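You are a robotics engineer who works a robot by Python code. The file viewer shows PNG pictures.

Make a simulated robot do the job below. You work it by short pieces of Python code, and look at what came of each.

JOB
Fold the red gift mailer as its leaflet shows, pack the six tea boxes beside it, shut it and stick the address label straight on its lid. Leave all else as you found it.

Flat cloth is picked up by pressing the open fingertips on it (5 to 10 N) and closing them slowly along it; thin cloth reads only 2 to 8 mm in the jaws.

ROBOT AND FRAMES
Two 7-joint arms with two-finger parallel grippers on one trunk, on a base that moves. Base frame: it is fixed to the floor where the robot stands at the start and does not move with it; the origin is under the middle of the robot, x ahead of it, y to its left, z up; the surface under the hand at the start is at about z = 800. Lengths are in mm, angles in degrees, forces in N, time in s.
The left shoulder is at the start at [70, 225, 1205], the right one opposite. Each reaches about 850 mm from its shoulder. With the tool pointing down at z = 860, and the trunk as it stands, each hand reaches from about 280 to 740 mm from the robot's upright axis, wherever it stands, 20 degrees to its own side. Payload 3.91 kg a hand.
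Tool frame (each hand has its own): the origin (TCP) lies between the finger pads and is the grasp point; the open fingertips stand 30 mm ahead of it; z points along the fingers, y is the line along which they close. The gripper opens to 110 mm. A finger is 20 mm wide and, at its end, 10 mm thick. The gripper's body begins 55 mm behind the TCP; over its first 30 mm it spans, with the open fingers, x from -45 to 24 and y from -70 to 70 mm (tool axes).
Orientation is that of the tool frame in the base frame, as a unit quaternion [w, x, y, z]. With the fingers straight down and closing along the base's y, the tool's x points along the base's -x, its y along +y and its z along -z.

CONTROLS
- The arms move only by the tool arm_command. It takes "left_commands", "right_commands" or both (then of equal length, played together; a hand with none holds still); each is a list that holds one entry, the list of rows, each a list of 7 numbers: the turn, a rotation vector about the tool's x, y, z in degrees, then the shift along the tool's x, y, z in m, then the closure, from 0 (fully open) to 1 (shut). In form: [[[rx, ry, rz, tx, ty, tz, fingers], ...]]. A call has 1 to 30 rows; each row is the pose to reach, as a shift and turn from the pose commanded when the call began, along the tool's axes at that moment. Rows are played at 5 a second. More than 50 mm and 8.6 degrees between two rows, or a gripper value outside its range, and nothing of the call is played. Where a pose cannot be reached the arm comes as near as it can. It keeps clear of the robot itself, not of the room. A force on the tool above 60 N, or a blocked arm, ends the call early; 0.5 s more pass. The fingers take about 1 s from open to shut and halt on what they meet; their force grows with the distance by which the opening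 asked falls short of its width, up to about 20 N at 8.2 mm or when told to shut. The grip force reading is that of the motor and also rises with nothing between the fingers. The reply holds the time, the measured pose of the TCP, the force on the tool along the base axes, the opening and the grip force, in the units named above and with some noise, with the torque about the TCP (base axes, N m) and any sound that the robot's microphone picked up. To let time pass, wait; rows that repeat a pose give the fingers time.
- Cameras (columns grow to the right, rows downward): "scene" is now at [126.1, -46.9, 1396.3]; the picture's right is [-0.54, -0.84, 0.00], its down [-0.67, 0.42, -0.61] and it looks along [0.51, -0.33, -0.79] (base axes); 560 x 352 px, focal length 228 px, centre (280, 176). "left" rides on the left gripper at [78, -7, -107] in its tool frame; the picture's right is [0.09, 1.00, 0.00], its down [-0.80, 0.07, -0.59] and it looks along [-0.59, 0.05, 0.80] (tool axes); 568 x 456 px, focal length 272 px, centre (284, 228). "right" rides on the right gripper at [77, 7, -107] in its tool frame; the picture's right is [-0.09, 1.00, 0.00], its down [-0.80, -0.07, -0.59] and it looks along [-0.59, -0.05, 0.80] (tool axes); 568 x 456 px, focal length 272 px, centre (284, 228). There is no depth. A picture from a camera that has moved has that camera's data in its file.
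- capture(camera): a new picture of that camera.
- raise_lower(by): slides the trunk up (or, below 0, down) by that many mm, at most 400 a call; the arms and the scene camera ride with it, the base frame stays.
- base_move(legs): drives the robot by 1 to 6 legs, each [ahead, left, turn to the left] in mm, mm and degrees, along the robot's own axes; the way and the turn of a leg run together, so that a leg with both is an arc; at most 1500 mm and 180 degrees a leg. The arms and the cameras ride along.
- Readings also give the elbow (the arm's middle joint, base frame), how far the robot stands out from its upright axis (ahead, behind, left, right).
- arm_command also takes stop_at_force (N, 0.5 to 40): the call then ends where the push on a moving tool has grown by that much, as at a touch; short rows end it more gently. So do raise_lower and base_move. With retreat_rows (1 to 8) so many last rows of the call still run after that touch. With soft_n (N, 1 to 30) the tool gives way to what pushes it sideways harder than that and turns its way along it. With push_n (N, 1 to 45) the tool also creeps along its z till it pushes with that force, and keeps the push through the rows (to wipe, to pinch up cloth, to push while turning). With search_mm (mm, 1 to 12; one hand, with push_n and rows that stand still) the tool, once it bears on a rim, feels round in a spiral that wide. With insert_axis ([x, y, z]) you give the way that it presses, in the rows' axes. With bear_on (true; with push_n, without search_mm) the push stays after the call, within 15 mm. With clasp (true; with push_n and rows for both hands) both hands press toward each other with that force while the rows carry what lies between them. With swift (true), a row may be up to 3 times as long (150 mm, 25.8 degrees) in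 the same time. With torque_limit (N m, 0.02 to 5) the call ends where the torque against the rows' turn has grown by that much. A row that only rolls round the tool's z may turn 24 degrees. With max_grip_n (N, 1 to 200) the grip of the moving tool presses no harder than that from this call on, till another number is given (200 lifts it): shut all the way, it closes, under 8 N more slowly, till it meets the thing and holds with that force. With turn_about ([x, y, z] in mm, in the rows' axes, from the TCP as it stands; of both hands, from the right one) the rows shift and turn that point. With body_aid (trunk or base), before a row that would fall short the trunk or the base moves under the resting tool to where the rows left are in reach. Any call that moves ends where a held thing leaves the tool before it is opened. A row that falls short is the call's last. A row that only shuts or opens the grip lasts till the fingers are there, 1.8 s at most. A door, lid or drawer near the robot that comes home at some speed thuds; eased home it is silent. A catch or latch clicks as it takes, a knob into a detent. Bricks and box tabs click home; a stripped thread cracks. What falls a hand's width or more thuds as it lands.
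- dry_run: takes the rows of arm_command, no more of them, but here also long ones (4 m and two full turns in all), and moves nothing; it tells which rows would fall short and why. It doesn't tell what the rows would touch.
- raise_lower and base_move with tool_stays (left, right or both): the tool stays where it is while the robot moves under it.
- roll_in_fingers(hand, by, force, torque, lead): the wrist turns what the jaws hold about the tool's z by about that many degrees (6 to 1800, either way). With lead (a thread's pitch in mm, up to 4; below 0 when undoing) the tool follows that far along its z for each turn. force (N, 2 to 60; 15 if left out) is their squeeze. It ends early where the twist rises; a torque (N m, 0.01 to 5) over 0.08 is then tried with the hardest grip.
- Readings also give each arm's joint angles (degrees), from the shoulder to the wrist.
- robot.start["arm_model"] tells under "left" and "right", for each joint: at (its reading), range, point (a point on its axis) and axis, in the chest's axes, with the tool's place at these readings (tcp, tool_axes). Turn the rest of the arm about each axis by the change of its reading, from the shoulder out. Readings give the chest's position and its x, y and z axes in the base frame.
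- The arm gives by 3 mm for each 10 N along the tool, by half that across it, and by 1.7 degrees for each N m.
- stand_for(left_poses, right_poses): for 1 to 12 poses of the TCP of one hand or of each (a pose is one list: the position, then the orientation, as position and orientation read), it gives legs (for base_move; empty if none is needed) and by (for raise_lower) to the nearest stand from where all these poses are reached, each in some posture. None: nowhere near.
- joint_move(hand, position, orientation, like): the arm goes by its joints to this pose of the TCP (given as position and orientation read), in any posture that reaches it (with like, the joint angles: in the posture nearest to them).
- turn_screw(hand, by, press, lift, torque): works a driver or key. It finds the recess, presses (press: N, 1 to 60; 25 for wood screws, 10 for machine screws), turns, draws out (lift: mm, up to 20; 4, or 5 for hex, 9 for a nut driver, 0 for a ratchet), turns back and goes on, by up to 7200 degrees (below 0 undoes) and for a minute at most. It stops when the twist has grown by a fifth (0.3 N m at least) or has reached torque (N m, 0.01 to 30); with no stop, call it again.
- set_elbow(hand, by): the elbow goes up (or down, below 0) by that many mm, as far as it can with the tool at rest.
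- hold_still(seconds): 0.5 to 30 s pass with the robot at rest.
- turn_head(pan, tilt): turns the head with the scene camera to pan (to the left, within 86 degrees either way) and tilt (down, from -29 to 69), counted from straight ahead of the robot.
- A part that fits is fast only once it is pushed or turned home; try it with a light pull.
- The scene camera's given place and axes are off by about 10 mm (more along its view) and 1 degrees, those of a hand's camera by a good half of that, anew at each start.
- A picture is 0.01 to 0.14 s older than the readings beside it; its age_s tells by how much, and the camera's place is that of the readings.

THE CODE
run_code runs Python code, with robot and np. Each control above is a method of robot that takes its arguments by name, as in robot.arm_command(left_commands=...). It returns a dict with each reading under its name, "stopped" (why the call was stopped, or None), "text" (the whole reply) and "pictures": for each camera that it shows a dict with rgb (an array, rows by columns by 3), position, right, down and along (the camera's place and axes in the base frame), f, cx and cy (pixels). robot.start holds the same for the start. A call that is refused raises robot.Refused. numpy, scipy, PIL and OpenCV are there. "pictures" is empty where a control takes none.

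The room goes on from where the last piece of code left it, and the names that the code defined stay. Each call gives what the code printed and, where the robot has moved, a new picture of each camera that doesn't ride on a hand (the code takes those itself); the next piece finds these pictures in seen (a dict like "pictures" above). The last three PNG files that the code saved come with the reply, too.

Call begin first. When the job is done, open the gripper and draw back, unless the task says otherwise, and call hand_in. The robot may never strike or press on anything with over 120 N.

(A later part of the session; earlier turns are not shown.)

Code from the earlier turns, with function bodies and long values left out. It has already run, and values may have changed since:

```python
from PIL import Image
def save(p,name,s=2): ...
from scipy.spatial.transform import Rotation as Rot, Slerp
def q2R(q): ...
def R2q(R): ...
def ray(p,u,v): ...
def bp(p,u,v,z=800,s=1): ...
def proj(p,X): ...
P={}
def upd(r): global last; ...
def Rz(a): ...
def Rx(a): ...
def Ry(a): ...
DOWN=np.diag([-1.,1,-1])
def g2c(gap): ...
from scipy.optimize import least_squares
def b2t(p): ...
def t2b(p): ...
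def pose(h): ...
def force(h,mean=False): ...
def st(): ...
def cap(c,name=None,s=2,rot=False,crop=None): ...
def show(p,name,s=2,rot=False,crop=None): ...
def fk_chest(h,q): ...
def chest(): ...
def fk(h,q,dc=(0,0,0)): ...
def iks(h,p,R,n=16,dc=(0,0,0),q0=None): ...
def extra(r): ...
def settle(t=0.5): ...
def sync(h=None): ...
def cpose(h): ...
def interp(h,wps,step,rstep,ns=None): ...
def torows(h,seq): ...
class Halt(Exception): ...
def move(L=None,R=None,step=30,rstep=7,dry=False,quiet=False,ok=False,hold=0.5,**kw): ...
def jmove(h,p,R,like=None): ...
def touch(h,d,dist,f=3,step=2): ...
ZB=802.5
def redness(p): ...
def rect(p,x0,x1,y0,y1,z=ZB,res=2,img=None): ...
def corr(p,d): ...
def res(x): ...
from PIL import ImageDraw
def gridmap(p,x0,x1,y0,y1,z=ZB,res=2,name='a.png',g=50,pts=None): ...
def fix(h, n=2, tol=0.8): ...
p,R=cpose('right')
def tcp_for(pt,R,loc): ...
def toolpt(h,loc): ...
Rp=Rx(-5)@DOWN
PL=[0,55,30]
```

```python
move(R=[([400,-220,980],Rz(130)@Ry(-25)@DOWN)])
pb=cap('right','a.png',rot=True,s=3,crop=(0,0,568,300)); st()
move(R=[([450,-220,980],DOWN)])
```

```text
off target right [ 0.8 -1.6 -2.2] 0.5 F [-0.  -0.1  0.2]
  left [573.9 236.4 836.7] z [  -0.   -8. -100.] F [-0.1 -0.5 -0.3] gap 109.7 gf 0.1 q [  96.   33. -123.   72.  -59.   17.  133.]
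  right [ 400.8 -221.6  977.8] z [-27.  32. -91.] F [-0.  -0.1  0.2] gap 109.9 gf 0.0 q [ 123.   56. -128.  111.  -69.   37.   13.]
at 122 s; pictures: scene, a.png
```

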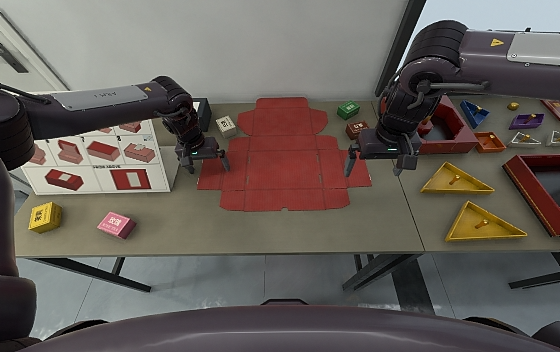

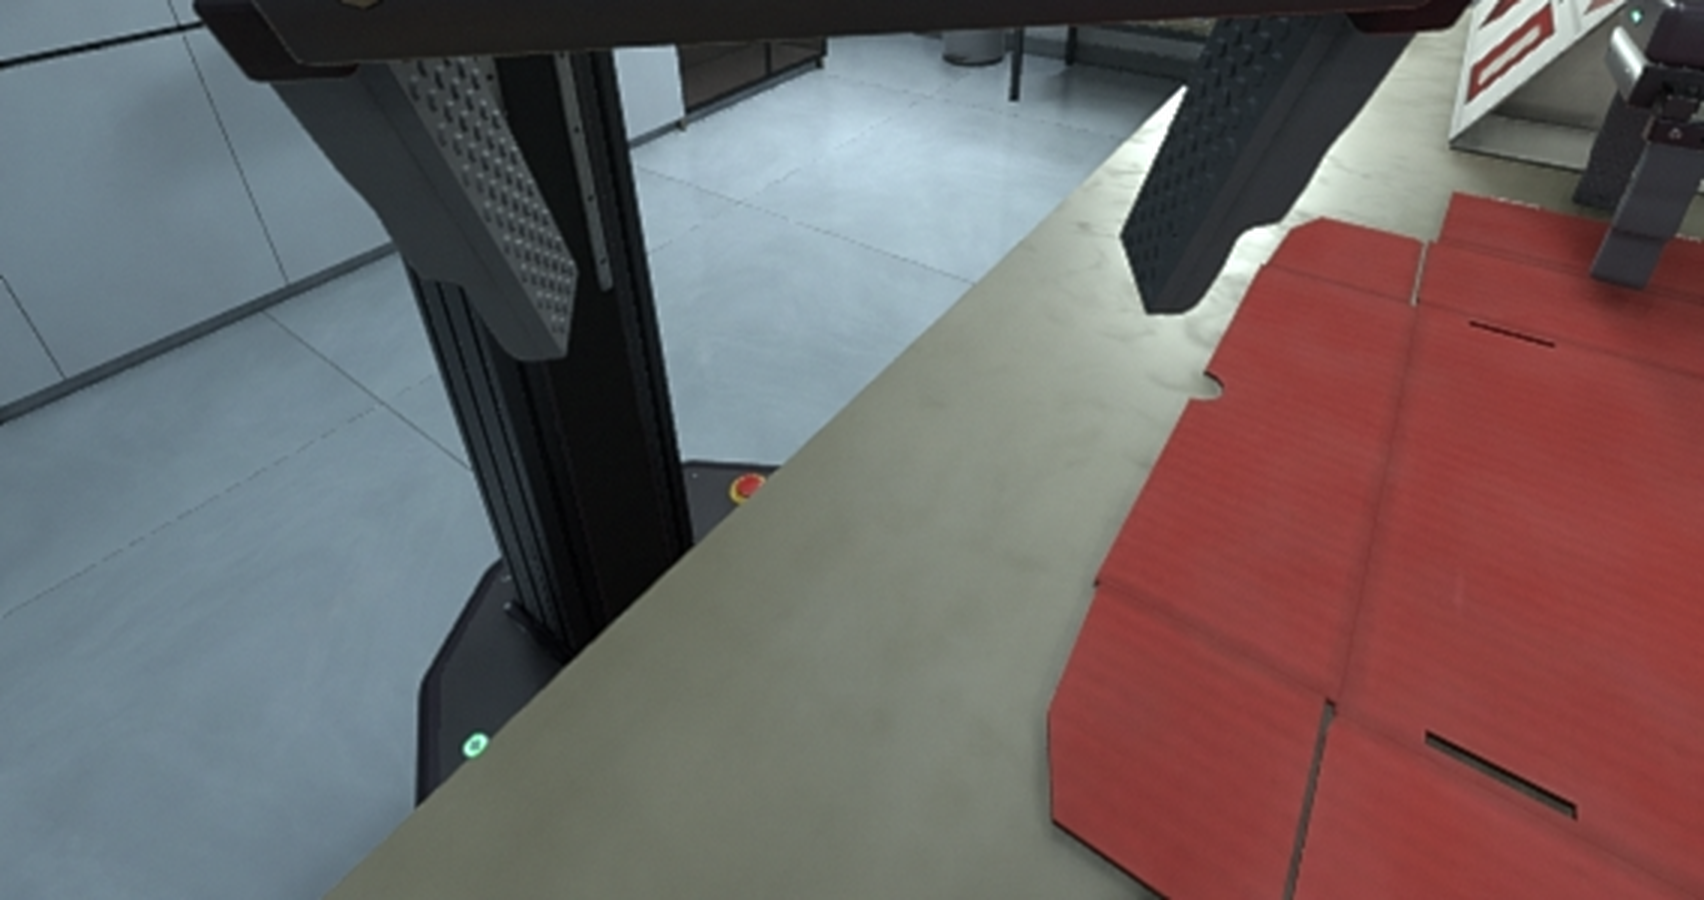

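```python
p,R=cpose('left'); move(L=[(p+[0,0,40],R),([622,48,870],DOWN),([622,48,840],DOWN)])
touch('left',[0,0,-1],14)
def bear(h,f,n=6):
    p,R=cpose(h); r=move(**{h[0].upper():[(p,R)]*n},push_n=f,bear_on=True); print(force(h,True),pose(h)[0])
bear('left',12)
Rf=Ry(-5)@Rz(90)@DOWN
move(R=[([450,-80,930],Rz(90)@DOWN),(tcp_for([416,-50,840],Rf,PL),Rf),(tcp_for([416,-50,810],Rf,PL),Rf)])
touch('right',[0,0,-1],16); print(toolpt('right',PL))
cap('right','a.png',rot=True,s=3,crop=(0,0,568,300)); st()
```

```text
STOP: stopped in row 6 (left hand): the force on the tool changed by as much as was asked; the commanded pose now lies on the row's line, as far along as the tool got
touch [621.7  47.7 832.7] [0.1 0.2 0.1]
[-1.   0.7 10.8] [621.8  47.6 832.3]
  off target right [ 1.6 -2.2  0.1] 0.5 F [-0.1 -0.1 -0.3]
  STOP: stopped in row 6 (right hand): the force on the tool changed by as much as was asked; the commanded pose now lies on the row's line, as far along as the tool got
touch [469.2 -50.8 836.6] [0.5 0.3 0.8]
[417.  -51.2 801.8]
  left [621.8  47.6 832.3] z [  -0.    0. -100.] F [-1.  -0.7 12.1] gap 109.6 gf 0.0 q [  88.   -7. -127.   35.  -65.   28.  139.]
  right [469.2 -50.8 836.6] z [   9.    0. -100.] F [0.5 0.3 0.8] gap 109.8 gf 0.0 q [ 103.   12. -128.   96.  -53.    4.   82.]
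at 137 s; pictures: scene, a.png
```

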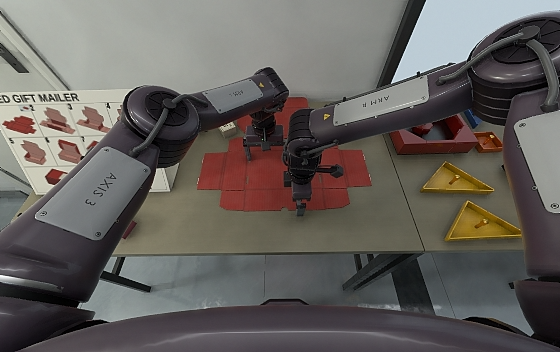

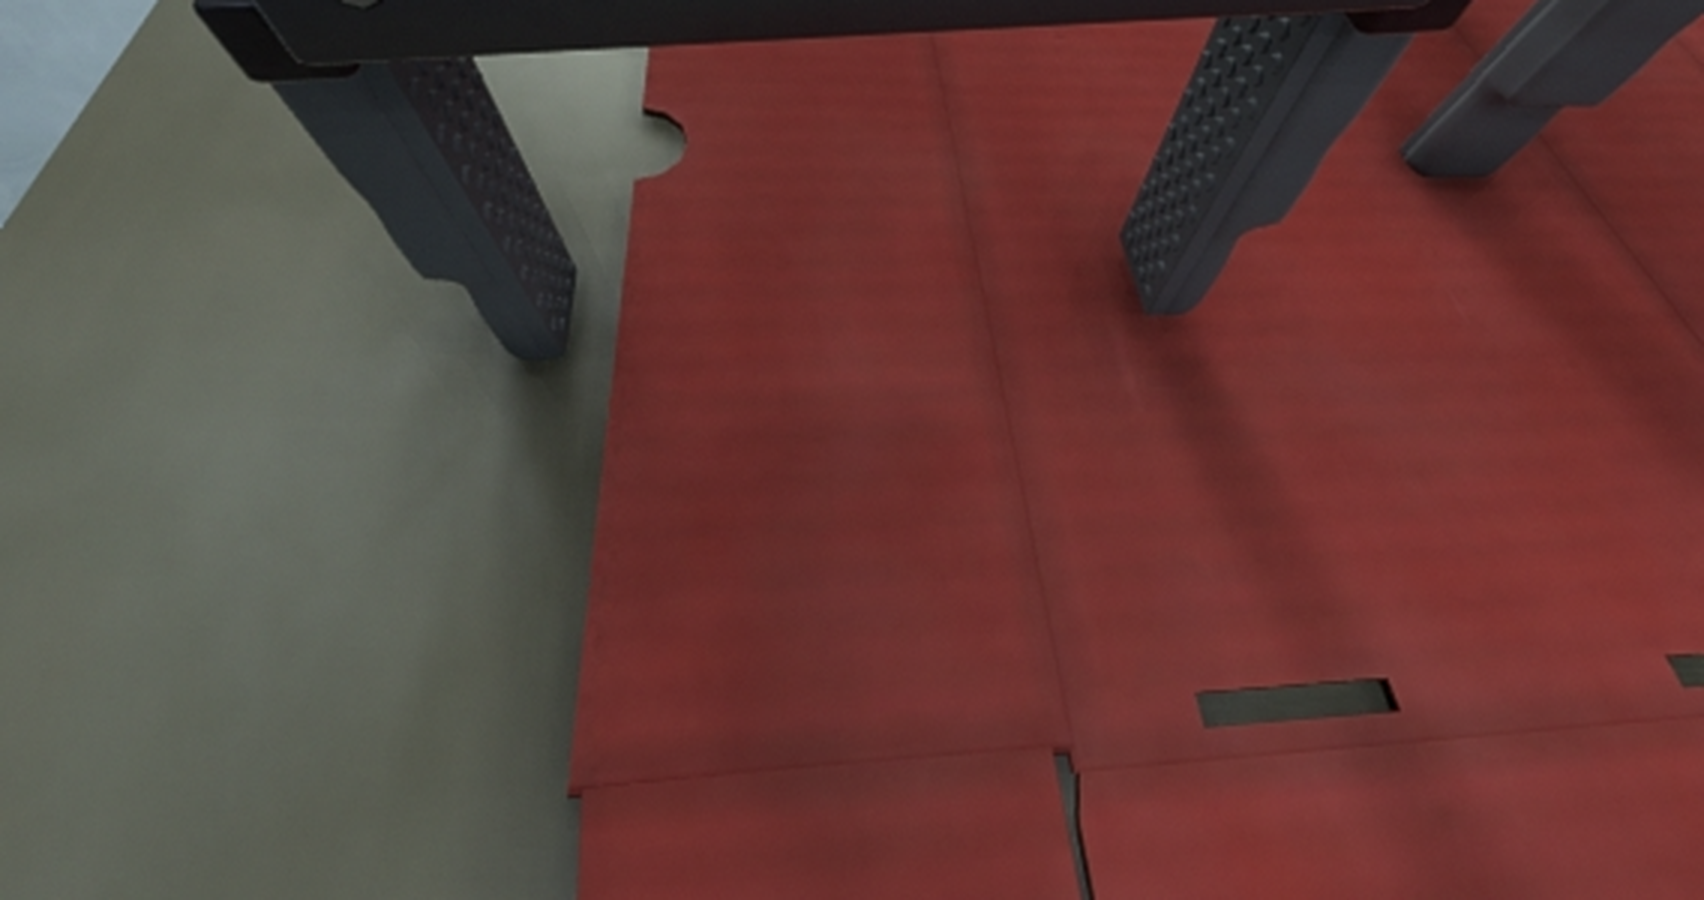

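```python
p,R=cpose('right')
move(R=[(p,R)]*4+[(p+[6,0,0],R)],step=1.5,push_n=2); print(toolpt('right',PL),force('right',True))
for i in range(7):
    p,R=cpose('right'); move(R=[(p+[1,0,0],R)],quiet=True); print(toolpt('right',PL),force('right',True),force('left',True))
    if force('right',True)[0]<-4: break
cap('right','a.png',rot=True,s=3,crop=(0,0,568,300))
```

```text
[422.4 -52.1 801.4] [-2.6  0.   3.1]
[424.3 -50.5 800.9] [-1.3  0.3  1.6] [-1.1 -1.3 12.2]
  off target right [ 0.2  2.4 -0.8] 0.2 F [-2.6 -0.4  2.9]
[424.7 -49.9 800.5] [-2.6 -0.4  2.9] [-0.7 -1.2 11.8]
[425.8 -51.1 802.2] [-1.8 -0.9  1.3] [-1.  -0.4 11.6]
[426.1 -51.2 802.1] [-3.5 -0.4  0.7] [-0.5 -1.  11.7]
[426.1 -51.7 800.4] [-3.4 -0.9 -0.6] [-0.3 -0.7 11.6]
  off target right [-2.2  0.8 -1.4] 0.2 F [-4.5 -1.3  1.4]
[426.2 -51.5 800. ] [-4.5 -1.3  1.4] [ 0.1 -0.5 11.6]
at 146 s; pictures: scene, a.png
```

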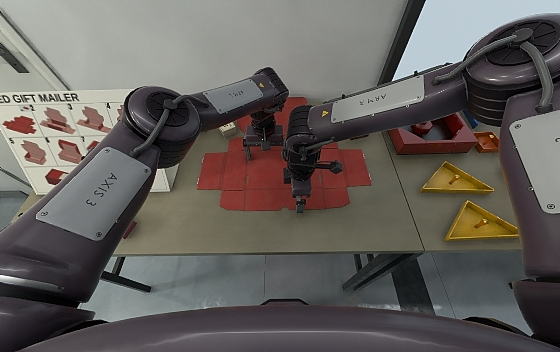

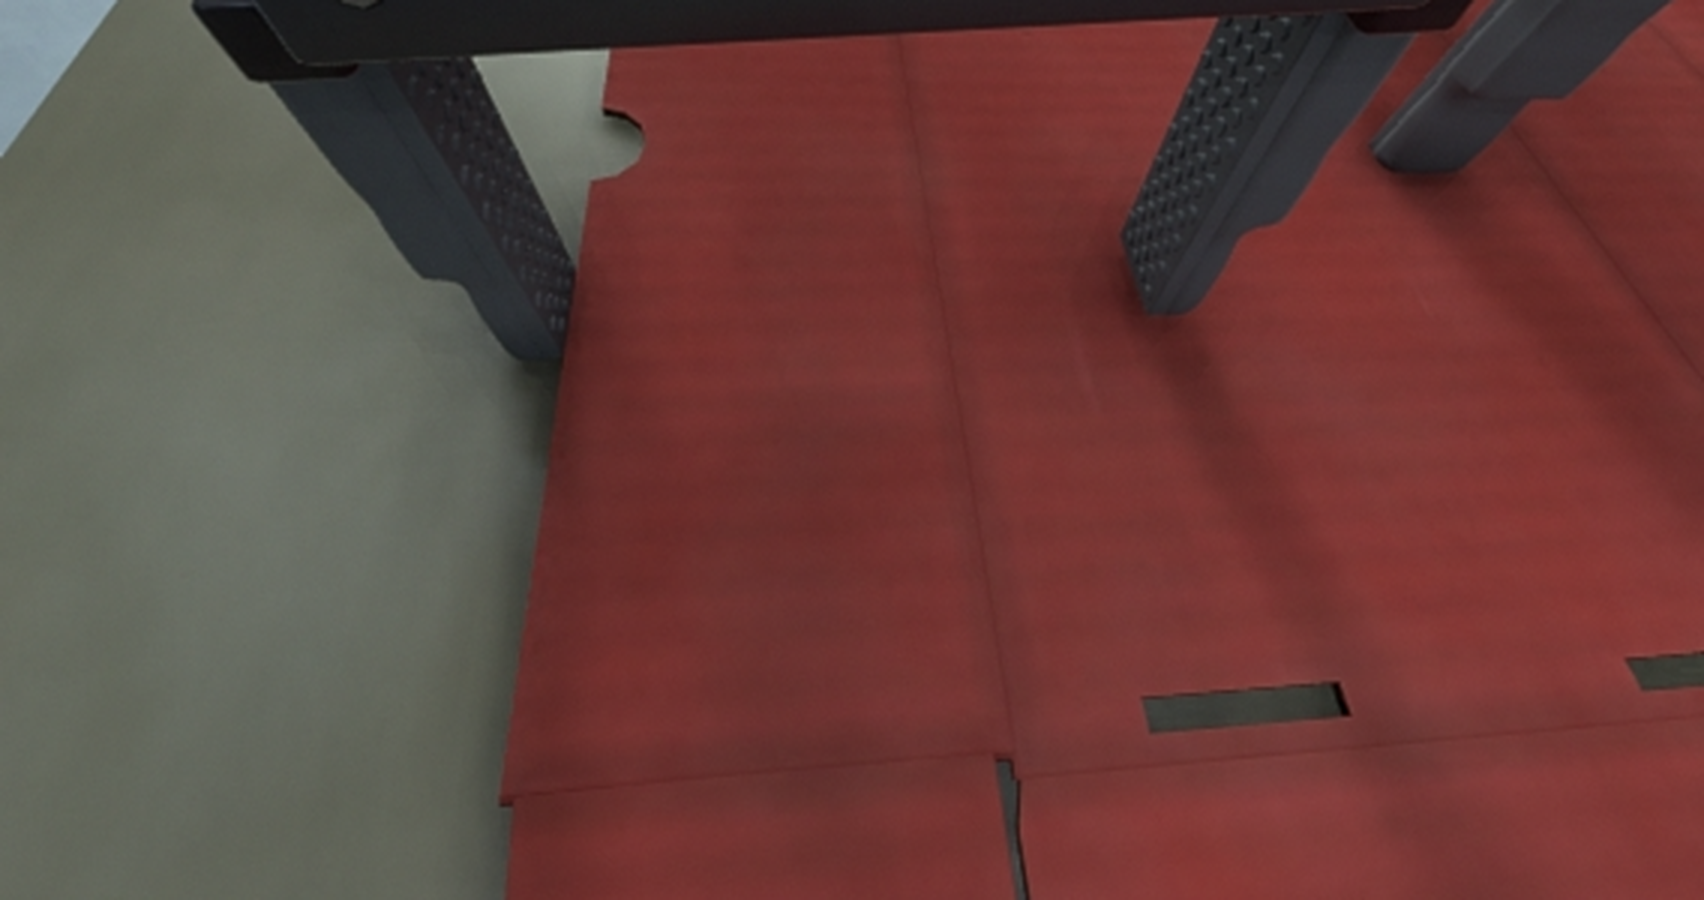

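```python
p,R=cpose('right'); c0=p+R@np.array(PL); print(c0)
hx=499.5; r0=hx-c0[0]
def arcpt(th,r): return np.array([hx-r*np.cos(np.radians(th)),c0[1],c0[2]+r*np.sin(np.radians(th))])
for ths in ([1,2,3,4,5,6],[8,10,12,14,16]):
    move(R=[(tcp_for(arcpt(t,r0-min(1,t/5)),R,PL),R) for t in ths],quiet=True); print(toolpt('right',PL),force('right',True))
cap('right','a.png',rot=True,s=3,crop=(0,0,568,300))
```

```text
[428.4 -52.1 801.4]
[429.2 -52.2 807.1] [ 0.2 -0.1  0.1]
  off target right [-0.5  0.9 -1.8] 0.5 F [-0.1  0.  -0.1]
[431.9 -51.3 818.5] [-0.1  0.  -0.1]
at 150 s; pictures: scene, a.png
```

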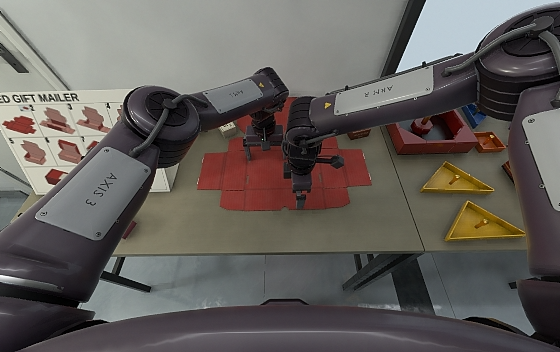

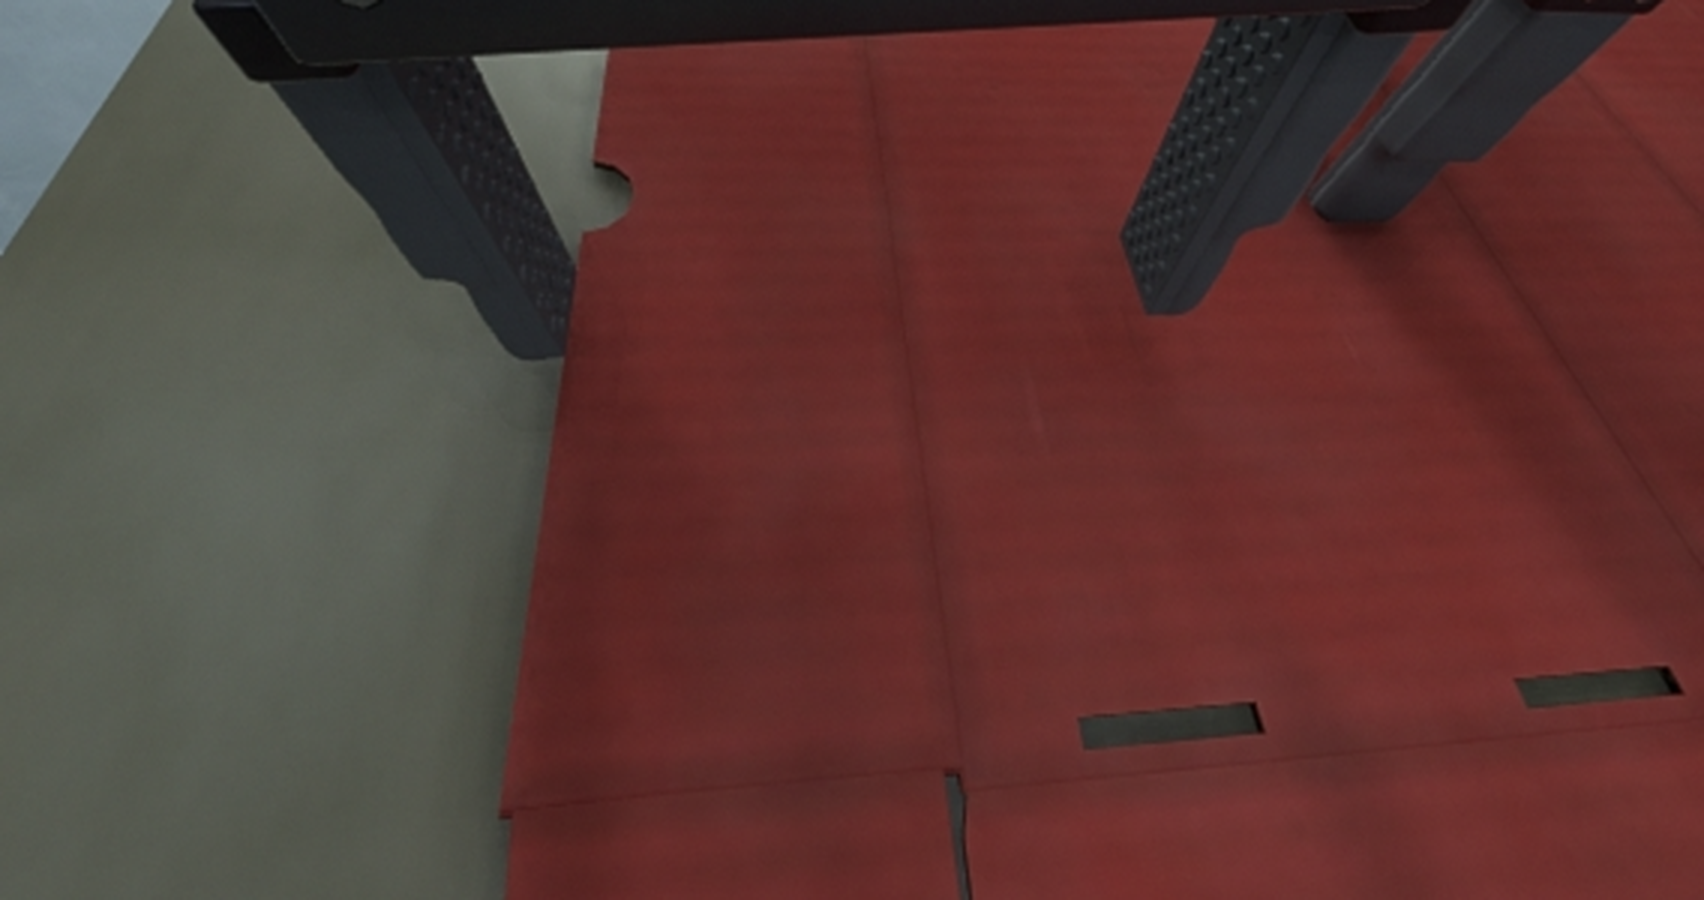

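```python
bear('left',25)
Rf=Ry(-2)@Rz(90)@DOWN
move(R=[(tcp_for([419,-50,818],Rf,PL),Rf),(tcp_for([419,-50,806],Rf,PL),Rf)])
touch('right',[0,0,-1],10,step=1); print(toolpt('right',PL),toolpt('right',[0,-55,30]))
p,R=cpose('right')
move(R=[(p,R)]*4+[(p+[5,0,0],R)],step=1.5,push_n=3); print(toolpt('right',PL),force('right',True))
for i in range(9):
    p,R=cpose('right'); move(R=[(p+[1.5,0,0],R)],quiet=True); print(toolpt('right',PL),force('right',True),force('left',True))
    if force('right',True)[0]<-10: break
p,R=cpose('right'); c0=p+R@np.array(PL); print('c0',c0)
for i in range(5):
    p,R=cpose('right'); move(R=[(p+[0.1,0,1.2],R)],quiet=True); print(toolpt('right',PL),force('right',True))
cap('right','a.png',rot=True,s=3,crop=(0,0,568,300))
```

```text
[-4.   0.4 25.4] [623.2  46.5 832.5]
  off target right [-3.9  2.5 -0.2] 0.8 F [ 0.3 -0.2  0.2]
  STOP: stopped in row 6 (right hand): the force on the tool changed by as much as was asked; the commanded pose now lies on the row's line, as far along as the tool got
touch [473.3 -48.1 832.7] [ 0.2 -0.1  0.5]
[419.9 -48.  800.1] [529.7 -48.1 805.4]
[421.5 -49.6 799.6] [-2.5  0.2  3. ]
  off target right [1.6 0.8 1.4] 0.1 F [-3.5 -0.5  3.6]
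[424.6 -48.8 801. ] [-3.5 -0.5  3.6] [-2.4  0.  23.7]
  off target right [1.1 0.4 1.7] 0.0 F [-3.5  0.3  3.8]
[425.5 -49.2 801.3] [-3.5  0.3  3.8] [-2.6 -0.3 23.1]
  off target right [ 1.2 -0.6  1.7] 0.5 F [-1.2 -0.2  1.3]
[427.4 -49.9 800.8] [-1.2 -0.2  1.3] [-2.9  0.2 24.2]
[427.4 -49.4 800.3] [-4.7 -0.7  2. ] [-2.3  0.1 23.3]
[427.2 -49.3 799.5] [-7.2 -1.8  2.6] [-0.3 -0.4 24.7]
  off target right [-2.7  0.6 -0.7] 0.7 F [-10.7  -1.5   2.2]
[427.3 -49.1 799.5] [-10.7  -1.5   2.2] [ 0.7 -0.6 24.3]
c0 [430.5 -49.6 799.6]
  off target right [-2.4  0.1 -0.9] 0.6 F [-9.3 -2.5  0.5]
[427.9 -49.9 800.3] [-9.3 -2.5  0.5]
  off target right [-2.8 -0.2 -2.2] 0.5 F [-7.4 -2.8 -0.5]
[427.7 -50.1 799.9] [-7.4 -2.8 -0.5]
  off target right [-3.  -0.5 -0.9] 0.3 F [-6.7 -1.3 -0.8]
[427.7 -50.2 802.3] [-6.7 -1.3 -0.8]
  off target right [-1.8  0.2 -1.4] 0.4 F [-7.6 -2.3 -1. ]
[429.  -49.5 803.1] [-7.6 -2.3 -1. ]
[429.2 -49.6 804.8] [-7.  -1.5 -1.1]
at 168 s; pictures: scene, a.png
```

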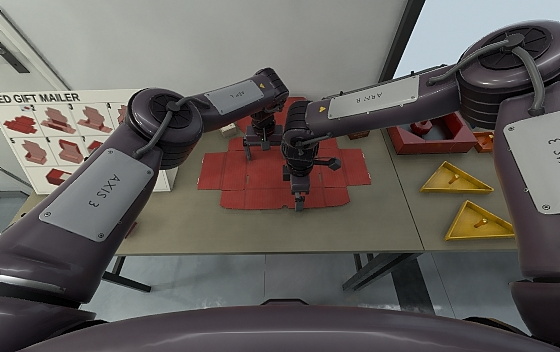

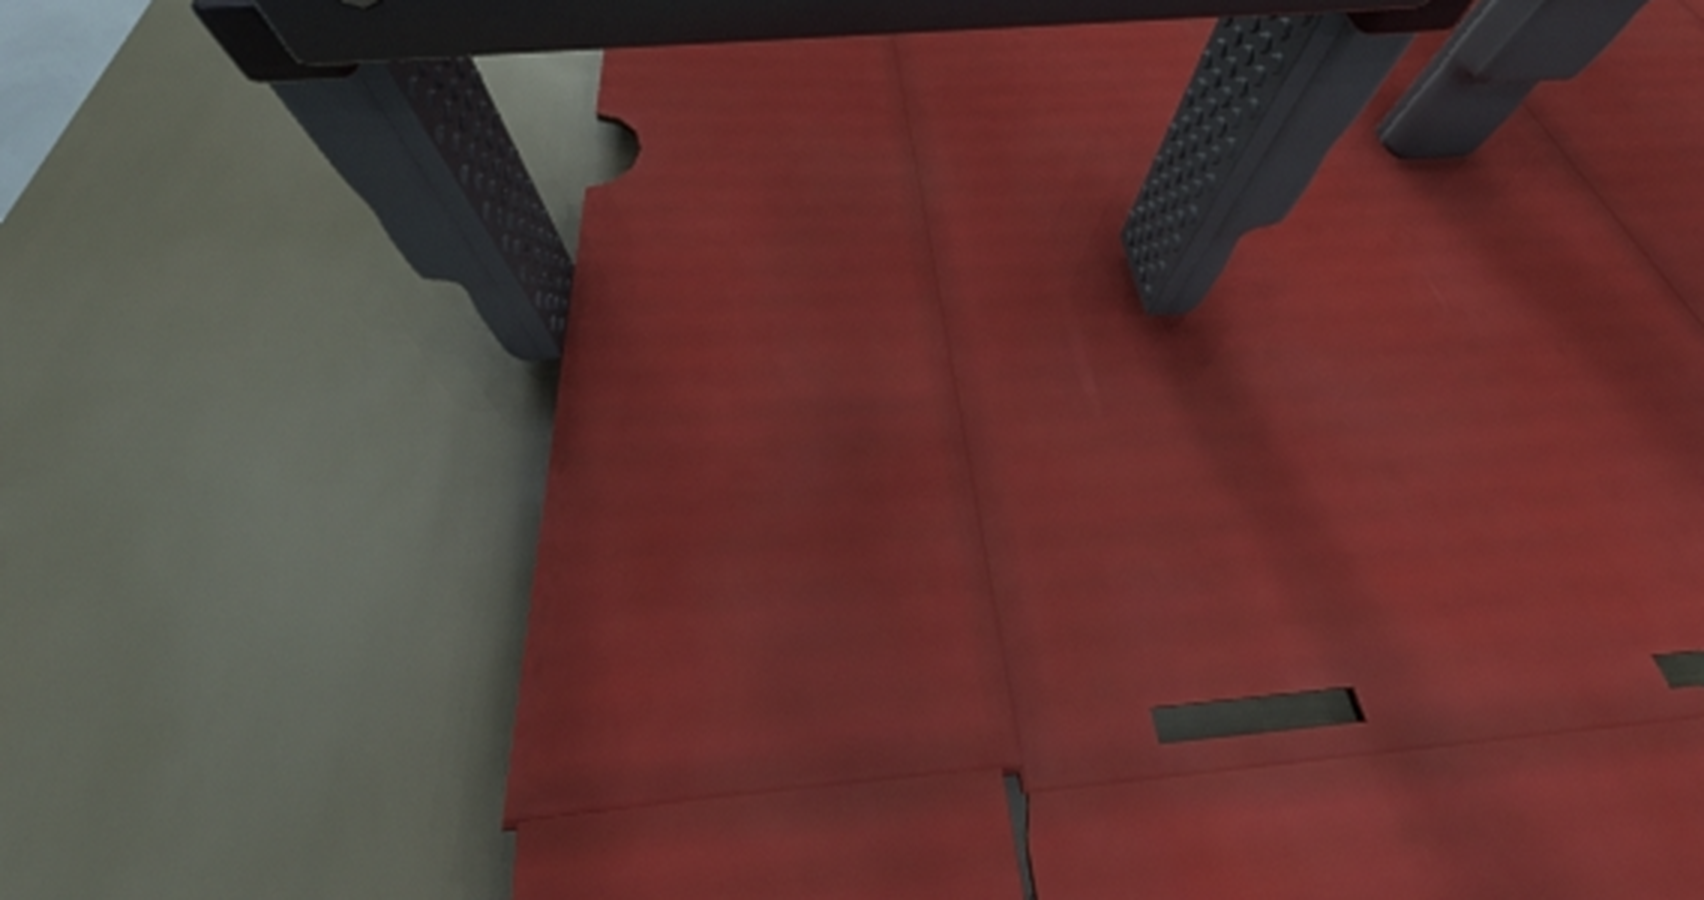

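```python
p,R=cpose('right'); c=p+R@np.array(PL); hz=c0[2]
r=np.hypot(hx-c[0],c[2]-hz); th=np.degrees(np.arctan2(c[2]-hz,hx-c[0])); print(r,th)
for t in [7,10,13,16,20,24]:
    move(R=[(tcp_for(arcpt(t,r),R,PL),R)],quiet=True)
    F=force('right',True); e=np.array([-np.cos(np.radians(t)),0,np.sin(np.radians(t))]); tn=np.array([e[2],0,-e[0]])
    print(t,round(r,1),toolpt('right',PL),F,'rad',round(F@e,1),'tan',round(F@tn,2))
    if F@e<1.5: break
    r-=np.clip((7-F@e)*0.25,-0.7,0.7)
cap('right','a.png',rot=True,s=3,crop=(0,0,568,300))
```

```text
68.81092312796895 5.002284247913261
  off target right [-2.6 -0.6 -1.2] 0.3 F [-8.2 -1.5 -1.4]
7 68.8 [428.5 -50.3 807. ] [-8.2 -1.5 -1.4] rad 8.0 tan -2.4
  off target right [-2.1 -0.6 -2.8] 0.5 F [-7.7 -2.2 -1.4]
10 69.1 [429.3 -50.4 808.9] [-7.7 -2.2 -1.4] rad 7.4 tan -2.76
  off target right [-2.3 -0.4 -2.6] 0.4 F [-6.9 -2.7 -1.8]
13 69.1 [429.9 -50.2 812.6] [-6.9 -2.7 -1.8] rad 6.3 tan -3.3
  off target right [-2.2  0.6 -2.5] 0.4 F [-8.1 -1.1 -1.4]
16 69.0 [431.  -49.1 816.2] [-8.1 -1.1 -1.4] rad 7.4 tan -3.55
  off target right [-2.6 -0.6 -2.6] 0.4 F [-8.  -1.8 -1.9]
20 69.1 [432.  -50.4 820.6] [-8.  -1.8 -1.9] rad 6.9 tan -4.49
  off target right [-2.8 -0.  -0.9] 0.3 F [-8.4 -0.8 -1.2]
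24 69.1 [433.5 -49.7 827. ] [-8.4 -0.8 -1.2] rad 7.2 tan -4.56
at 175 s; pictures: scene, a.png
```

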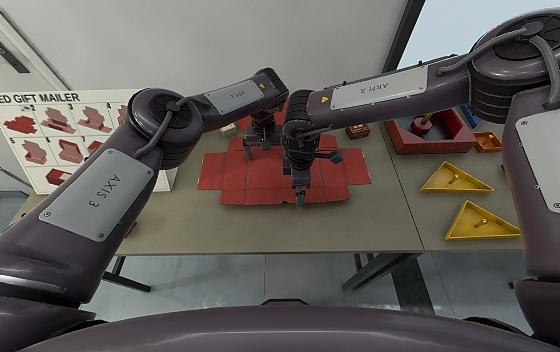

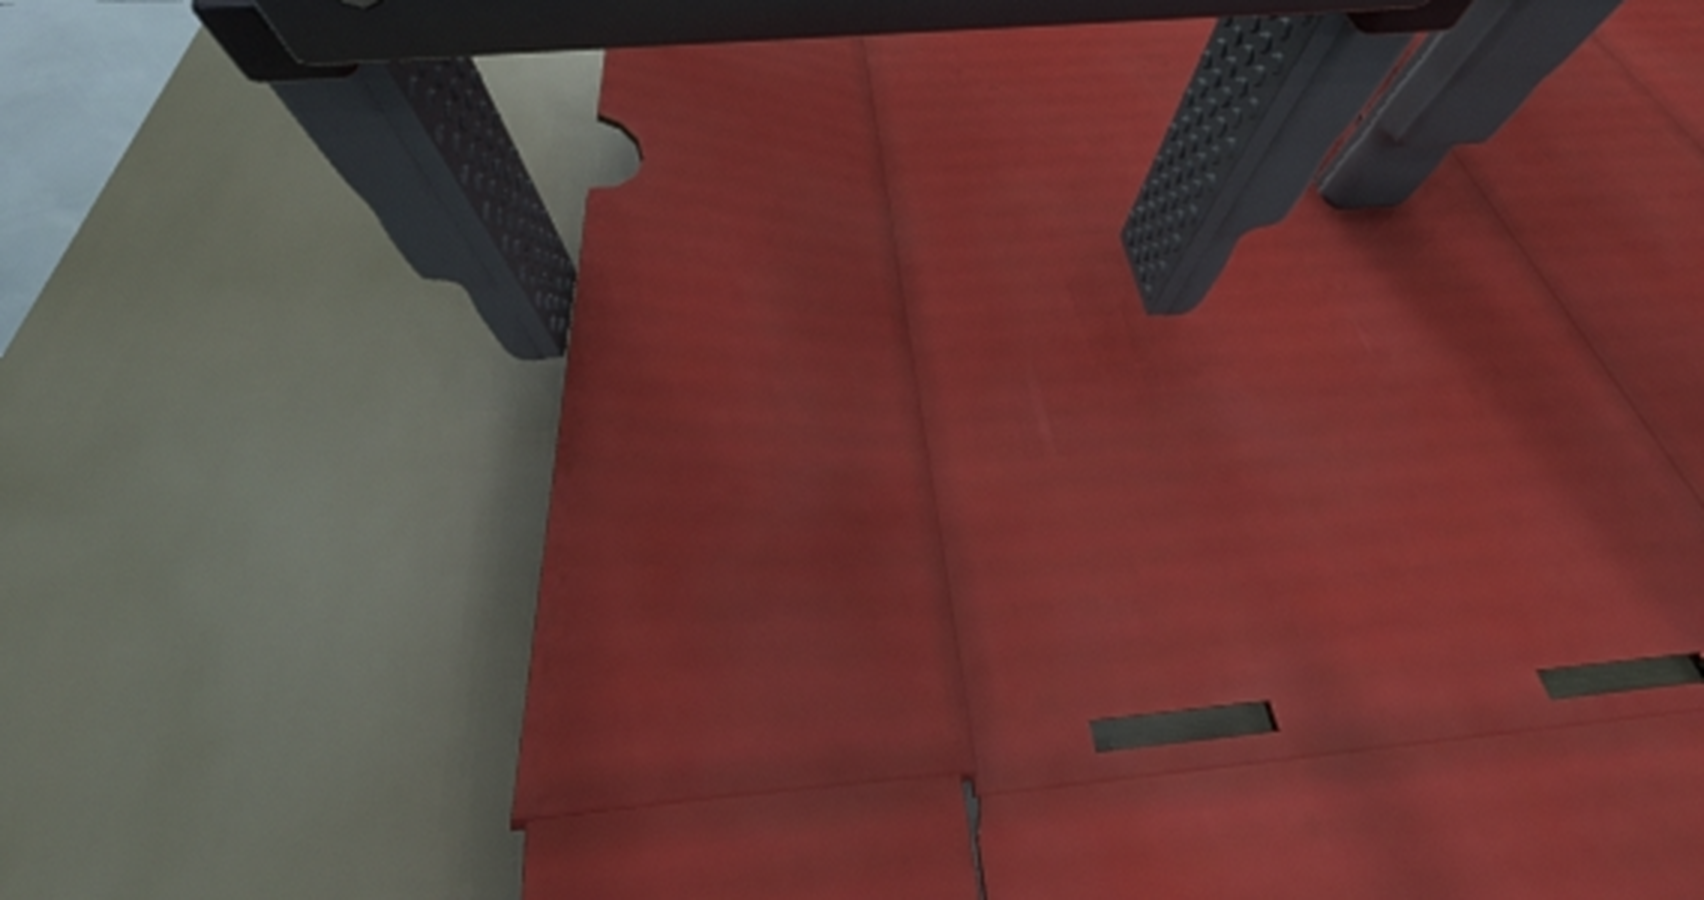

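```python
def Rfront(tilt): return Ry(-tilt)@Rz(90)@DOWN
for t,tl,rr in [(28,7,69),(32,13,68.7),(36,19,68),(40,25,66),(44,30,61),(48,30,55)]:
    R=Rfront(tl); move(R=[(tcp_for(arcpt(t,rr),R,PL),R)],quiet=True)
    F=force('right',True); e=np.array([-np.cos(np.radians(t)),0,np.sin(np.radians(t))]); tn=np.array([e[2],0,-e[0]])
    print(t,rr,toolpt('right',PL),F,'rad',round(F@e,1),'tan',round(F@tn,2))
    if np.linalg.norm(F)<1 or np.linalg.norm(F)>20: break
cap('right','a.png',rot=True,s=3,crop=(0,0,568,300)); cap('left','b.png',rot=True,s=3,crop=(0,0,568,300)); st()
```

```text
off target right [-2.4 -0.9  0.1] 0.3 F [-7.7 -2.7 -1.4]
28 69 [436.  -50.7 832.2] [-7.7 -2.7 -1.4] rad 6.1 tan -4.88
  off target right [-2.2 -1.7 -0.8] 0.6 F [-7.9 -2.3 -0.7]
32 68.7 [438.7 -51.5 835.5] [-7.9 -2.3 -0.7] rad 6.3 tan -4.76
  off target right [-2.  -1.  -2.3] 1.0 F [-9.2 -2.6  0.7]
36 68 [441.8 -51.  837.9] [-9.2 -2.6  0.7] rad 7.8 tan -4.88
  off target right [-1.7 -0.9 -1.1] 0.8 F [-7.9 -1.1  0.9]
40 66 [446.6 -50.8 841.3] [-7.9 -1.1  0.9] rad 6.6 tan -4.34
44 61 [454.4 -49.6 841.7] [-5.5  0.2 -0.3] rad 3.8 tan -4.03
  off target right [ 1.   0.5 -1.7] 0.4 F [-5.2 -0.1 -0. ]
48 55 [463.6 -49.2 838.8] [-5.2 -0.1 -0. ] rad 3.5 tan -3.88
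  left [623.8  48.1 834.5] z [   1.   -0. -100.] F [ 2.5 -0.4 24.8] gap 109.5 gf 0.0 q [  88.   -8. -128.   33.  -65.   29.  139.]
  right [496.4 -49.  892.2] z [ 50.  -1. -87.] F [-5.2 -0.1 -0. ] gap 110.1 gf 0.3 q [ 109.   13. -126.  108.  -56.  -21.   92.]
at 181 s; pictures: scene, a.png, b.png
```

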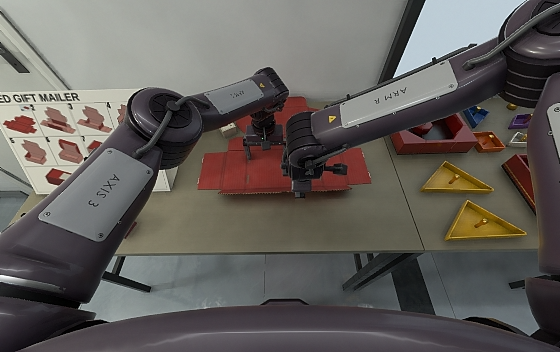

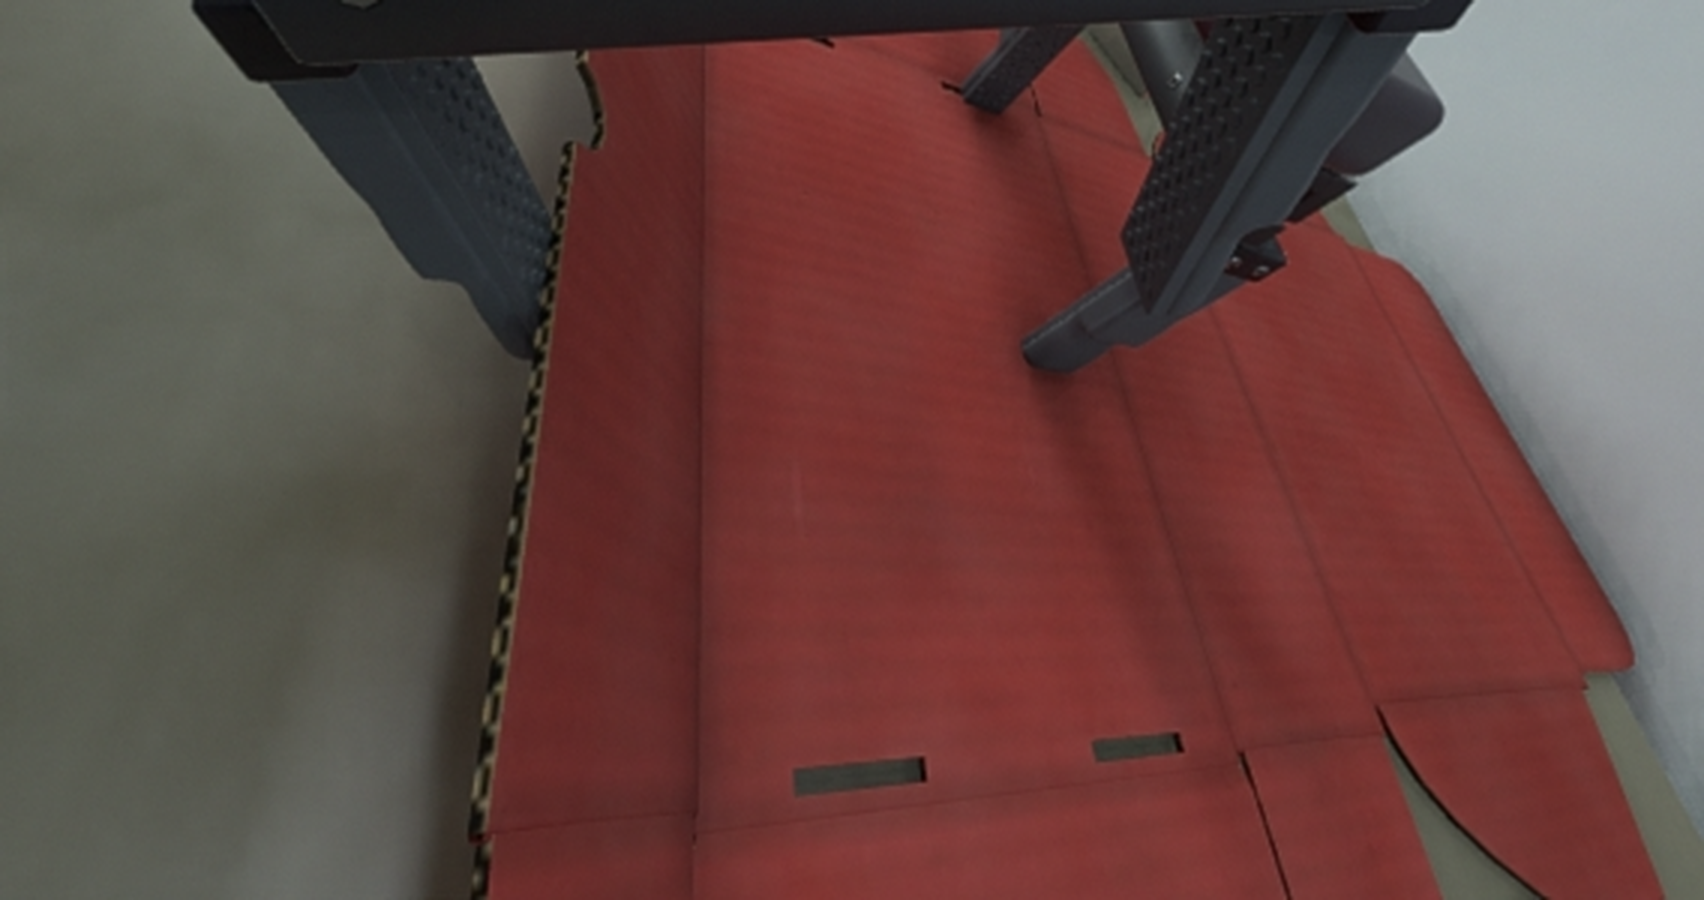

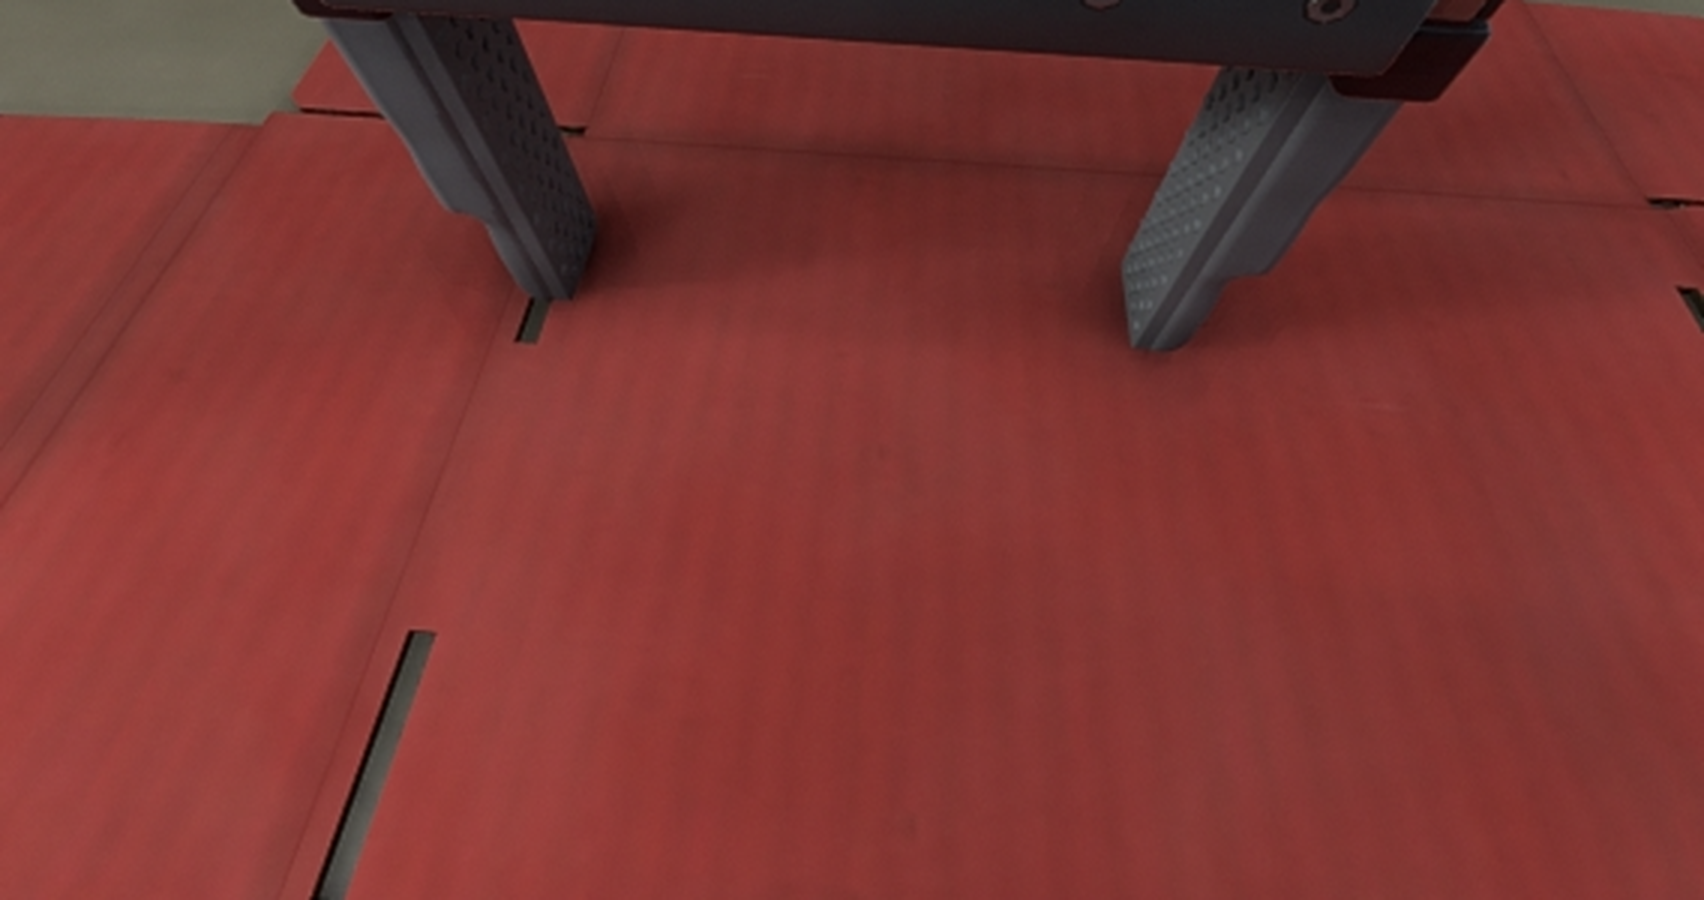

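```python
def mir(poly,sa=1,sb=1): return [(a*sa,b*sb) for a,b in poly]
ear=[(81.5,119.7),(81.5,192),(84.5,195),(134,195),(146.5,170),(149.5,119.7)]
PAN={'base':(None,None,None,[(-79,-123.3),(-79,123.3),(79,123.3),(79,-123.3)]),
 'F':('base',(-79,0),(0,1),[(-79,-120),(-152,-120),(-152,-11),(-141,0),(-152,11),(-152,120),(-79,120)]),
 'B':('base',(79,0),(0,-1),[(79,-120),(151.5,-120),(151.5,120),(79,120)]),
 'lid':('B',(151.5,0),(0,-1),[(151.5,-112),(306.5,-112),(306.5,112),(151.5,112)]),
 'tuck':('lid',(306.5,0),(0,-1),[(306.5,-108),(357,-108),(368,-103),(372.5,-93),(372.5,93),(368,103),(357,108),(306.5,108)])}
for sn,s in(('L',1),('R',-1)):
    PAN['eF'+sn]=('F',(0,119.7*s),(s,0),mir(ear,-1,s)); PAN['eB'+sn]=('B',(0,119.7*s),(s,0),mir(ear,1,s))
    PAN['o'+sn]=('base',(0,123.3*s),(s,0),mir([(-80,123.3),(-80,197),(80,197),(80,123.3)],1,s))
    PAN['s'+sn]=('o'+sn,(0,197*s),(s,0),mir([(-76.5,197),(-76.5,203),(76.5,203),(76.5,197)],1,s))
    PAN['i'+sn]=('s'+sn,(0,203*s),(s,0),mir([(-76.5,203),(-73.5,274),(-58,274),(-56,277.5),(-28,277.5),(-26,274),(26,274),(28,277.5),(56,277.5),(58,274),(73.5,274),(76.5,203)],1,s))
    PAN['w'+sn]=('lid',(0,112*s),(s,0),mir([(154,112),(156,122),(170,142),(195,163),(221,176),(279,176),(300,112)],1,s))
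    for k,a in(('a',-41.8),('b',41.8)): PAN['slot'+k+sn]=('base',(0,0),(1,0),mir([(a-16.5,114.6),(a+16.5,114.6),(a+16.5,118.6),(a-16.5,118.6)],1,s))
M=dict(x=578.4,y=-6.7,yaw=0.0)
def ptf(n,M):
    par,o,ax,_=PAN[n]
    if par is None: return Rz(M['yaw'])@Ry(M.get('pitch',0))@Rx(M.get('roll',0)),np.array([M['x'],M['y'],M.get('z',ZB)])
    R,t=ptf(par,M); Ri=Rot.from_rotvec(np.array([ax[0],ax[1],0.])*np.radians(M.get(n,0))).as_matrix(); o=np.array([o[0],o[1],0.])
    return R@Ri,t+R@(o-Ri@o)
def mp(n,a,b,c=0,M_=None):
    R,t=ptf(n,M_ or M); return R@np.array([a,b,c],float)+t
def overlay(p,name,s=3,M_=None,rot=None,crop=None,pts=None):
    M_=M_ or M; hand=p['cam']!='scene'
    if rot is None: rot=hand
    if crop is None: crop=(0,0,568,300) if hand else (0,0,560,352)
    a=np.asarray(p['rgb']).astype(np.uint8)[crop[1]:crop[3],crop[0]:crop[2]]
    im=Image.fromarray(a).resize((a.shape[1]*s,a.shape[0]*s),Image.LANCZOS); d=ImageDraw.Draw(im,'RGBA')
    def px(X): return (proj(p,X)-np.array(crop[:2])+0.5)*s-0.5
    for n,(par,o,ax,poly) in PAN.items():
        X=np.array([mp(n,a_,b_,0,M_) for a_,b_ in poly+poly[:1]])
        for i in range(len(X)-1):
            seg=np.linspace(X[i],X[i+1],8); seg=seg[(seg-p['position'])@p['along']>25]
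            if len(seg)>1: d.line([tuple(u) for u in px(seg)],fill=(0,255,255,150),width=1)
    if pts is not None:
        for u in px(np.array(pts)): d.ellipse([u[0]-4,u[1]-4,u[0]+4,u[1]+4],outline=(255,255,0))
    if rot: im=im.rotate(180)
    im.save(name); p['view']=(s,rot,crop)
def unv(p,u,v,view=None):
    s,rot,crop=view or p.get('view') or ((3,True,(0,0,568,300)) if p['cam']!='scene' else (3,False,(0,0,560,352)))
    if rot: u=(crop[2]-crop[0])*s-1-u; v=(crop[3]-crop[1])*s-1-v
    return np.array([(u+.5)/s-.5+crop[0],(v+.5)/s-.5+crop[1]])
def fitM(picks,free):
    def f(x):
        m=dict(M); m.update(dict(zip(free,x)))
        return np.concatenate([proj(p,mp(n,a,b,0,m))[0]-unv(p,u,v) for p,n,a,b,u,v in picks]+[(x-np.array([M.get(k,0) for k in free]))*0.003])
    s=least_squares(f,[M.get(k,0) for k in free]); M.update(dict(zip(free,map(float,s.x))))
    print({k:round(M[k],1) for k in free},'res',np.round(s.fun[:2*len(picks)],1))
R=Rfront(30)
for ts in [(55,62,69),(76,83,90),(97,104,110)]:
    move(R=[(tcp_for(arcpt(t,58),R,PL),R) for t in ts],quiet=True); t=ts[-1]
    F=force('right',True); e=np.array([-np.cos(np.radians(t)),0,np.sin(np.radians(t))]); tn=np.array([e[2],0,-e[0]])
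    print(t,toolpt('right',PL),F,'rad',round(F@e,1),'tan',round(F@tn,2))
    if np.linalg.norm(F)>20: break
M['F']=110; overlay(cap('right',False),'a.png')
move(R=[(tcp_for(arcpt(t,58),R,PL),R) for t in (100,90,80,70)]); print(force('right',True))
M['F']=90; overlay(cap('right',False),'b.png')
```

```text
69 [478.2 -48.6 852.6] [-3.6 -0.2 -5. ] rad -3.3 tan -5.17
90 [499.2 -49.4 858.3] [-3.9  0.7 -1.8] rad -1.8 tan -3.94
  off target right [0.8 2.2 0.4] 0.4 F [-3.4 -0.7  1.3]
110 [520.1 -47.6 854.5] [-3.4 -0.7  1.3] rad 0.1 tan -3.69
  off target right [2.8 0.4 0.5] 0.5 F [ 0.1  0.1 -0. ]
[ 0.1  0.1 -0. ]
at 187 s; pictures: scene, a.png, b.png
```

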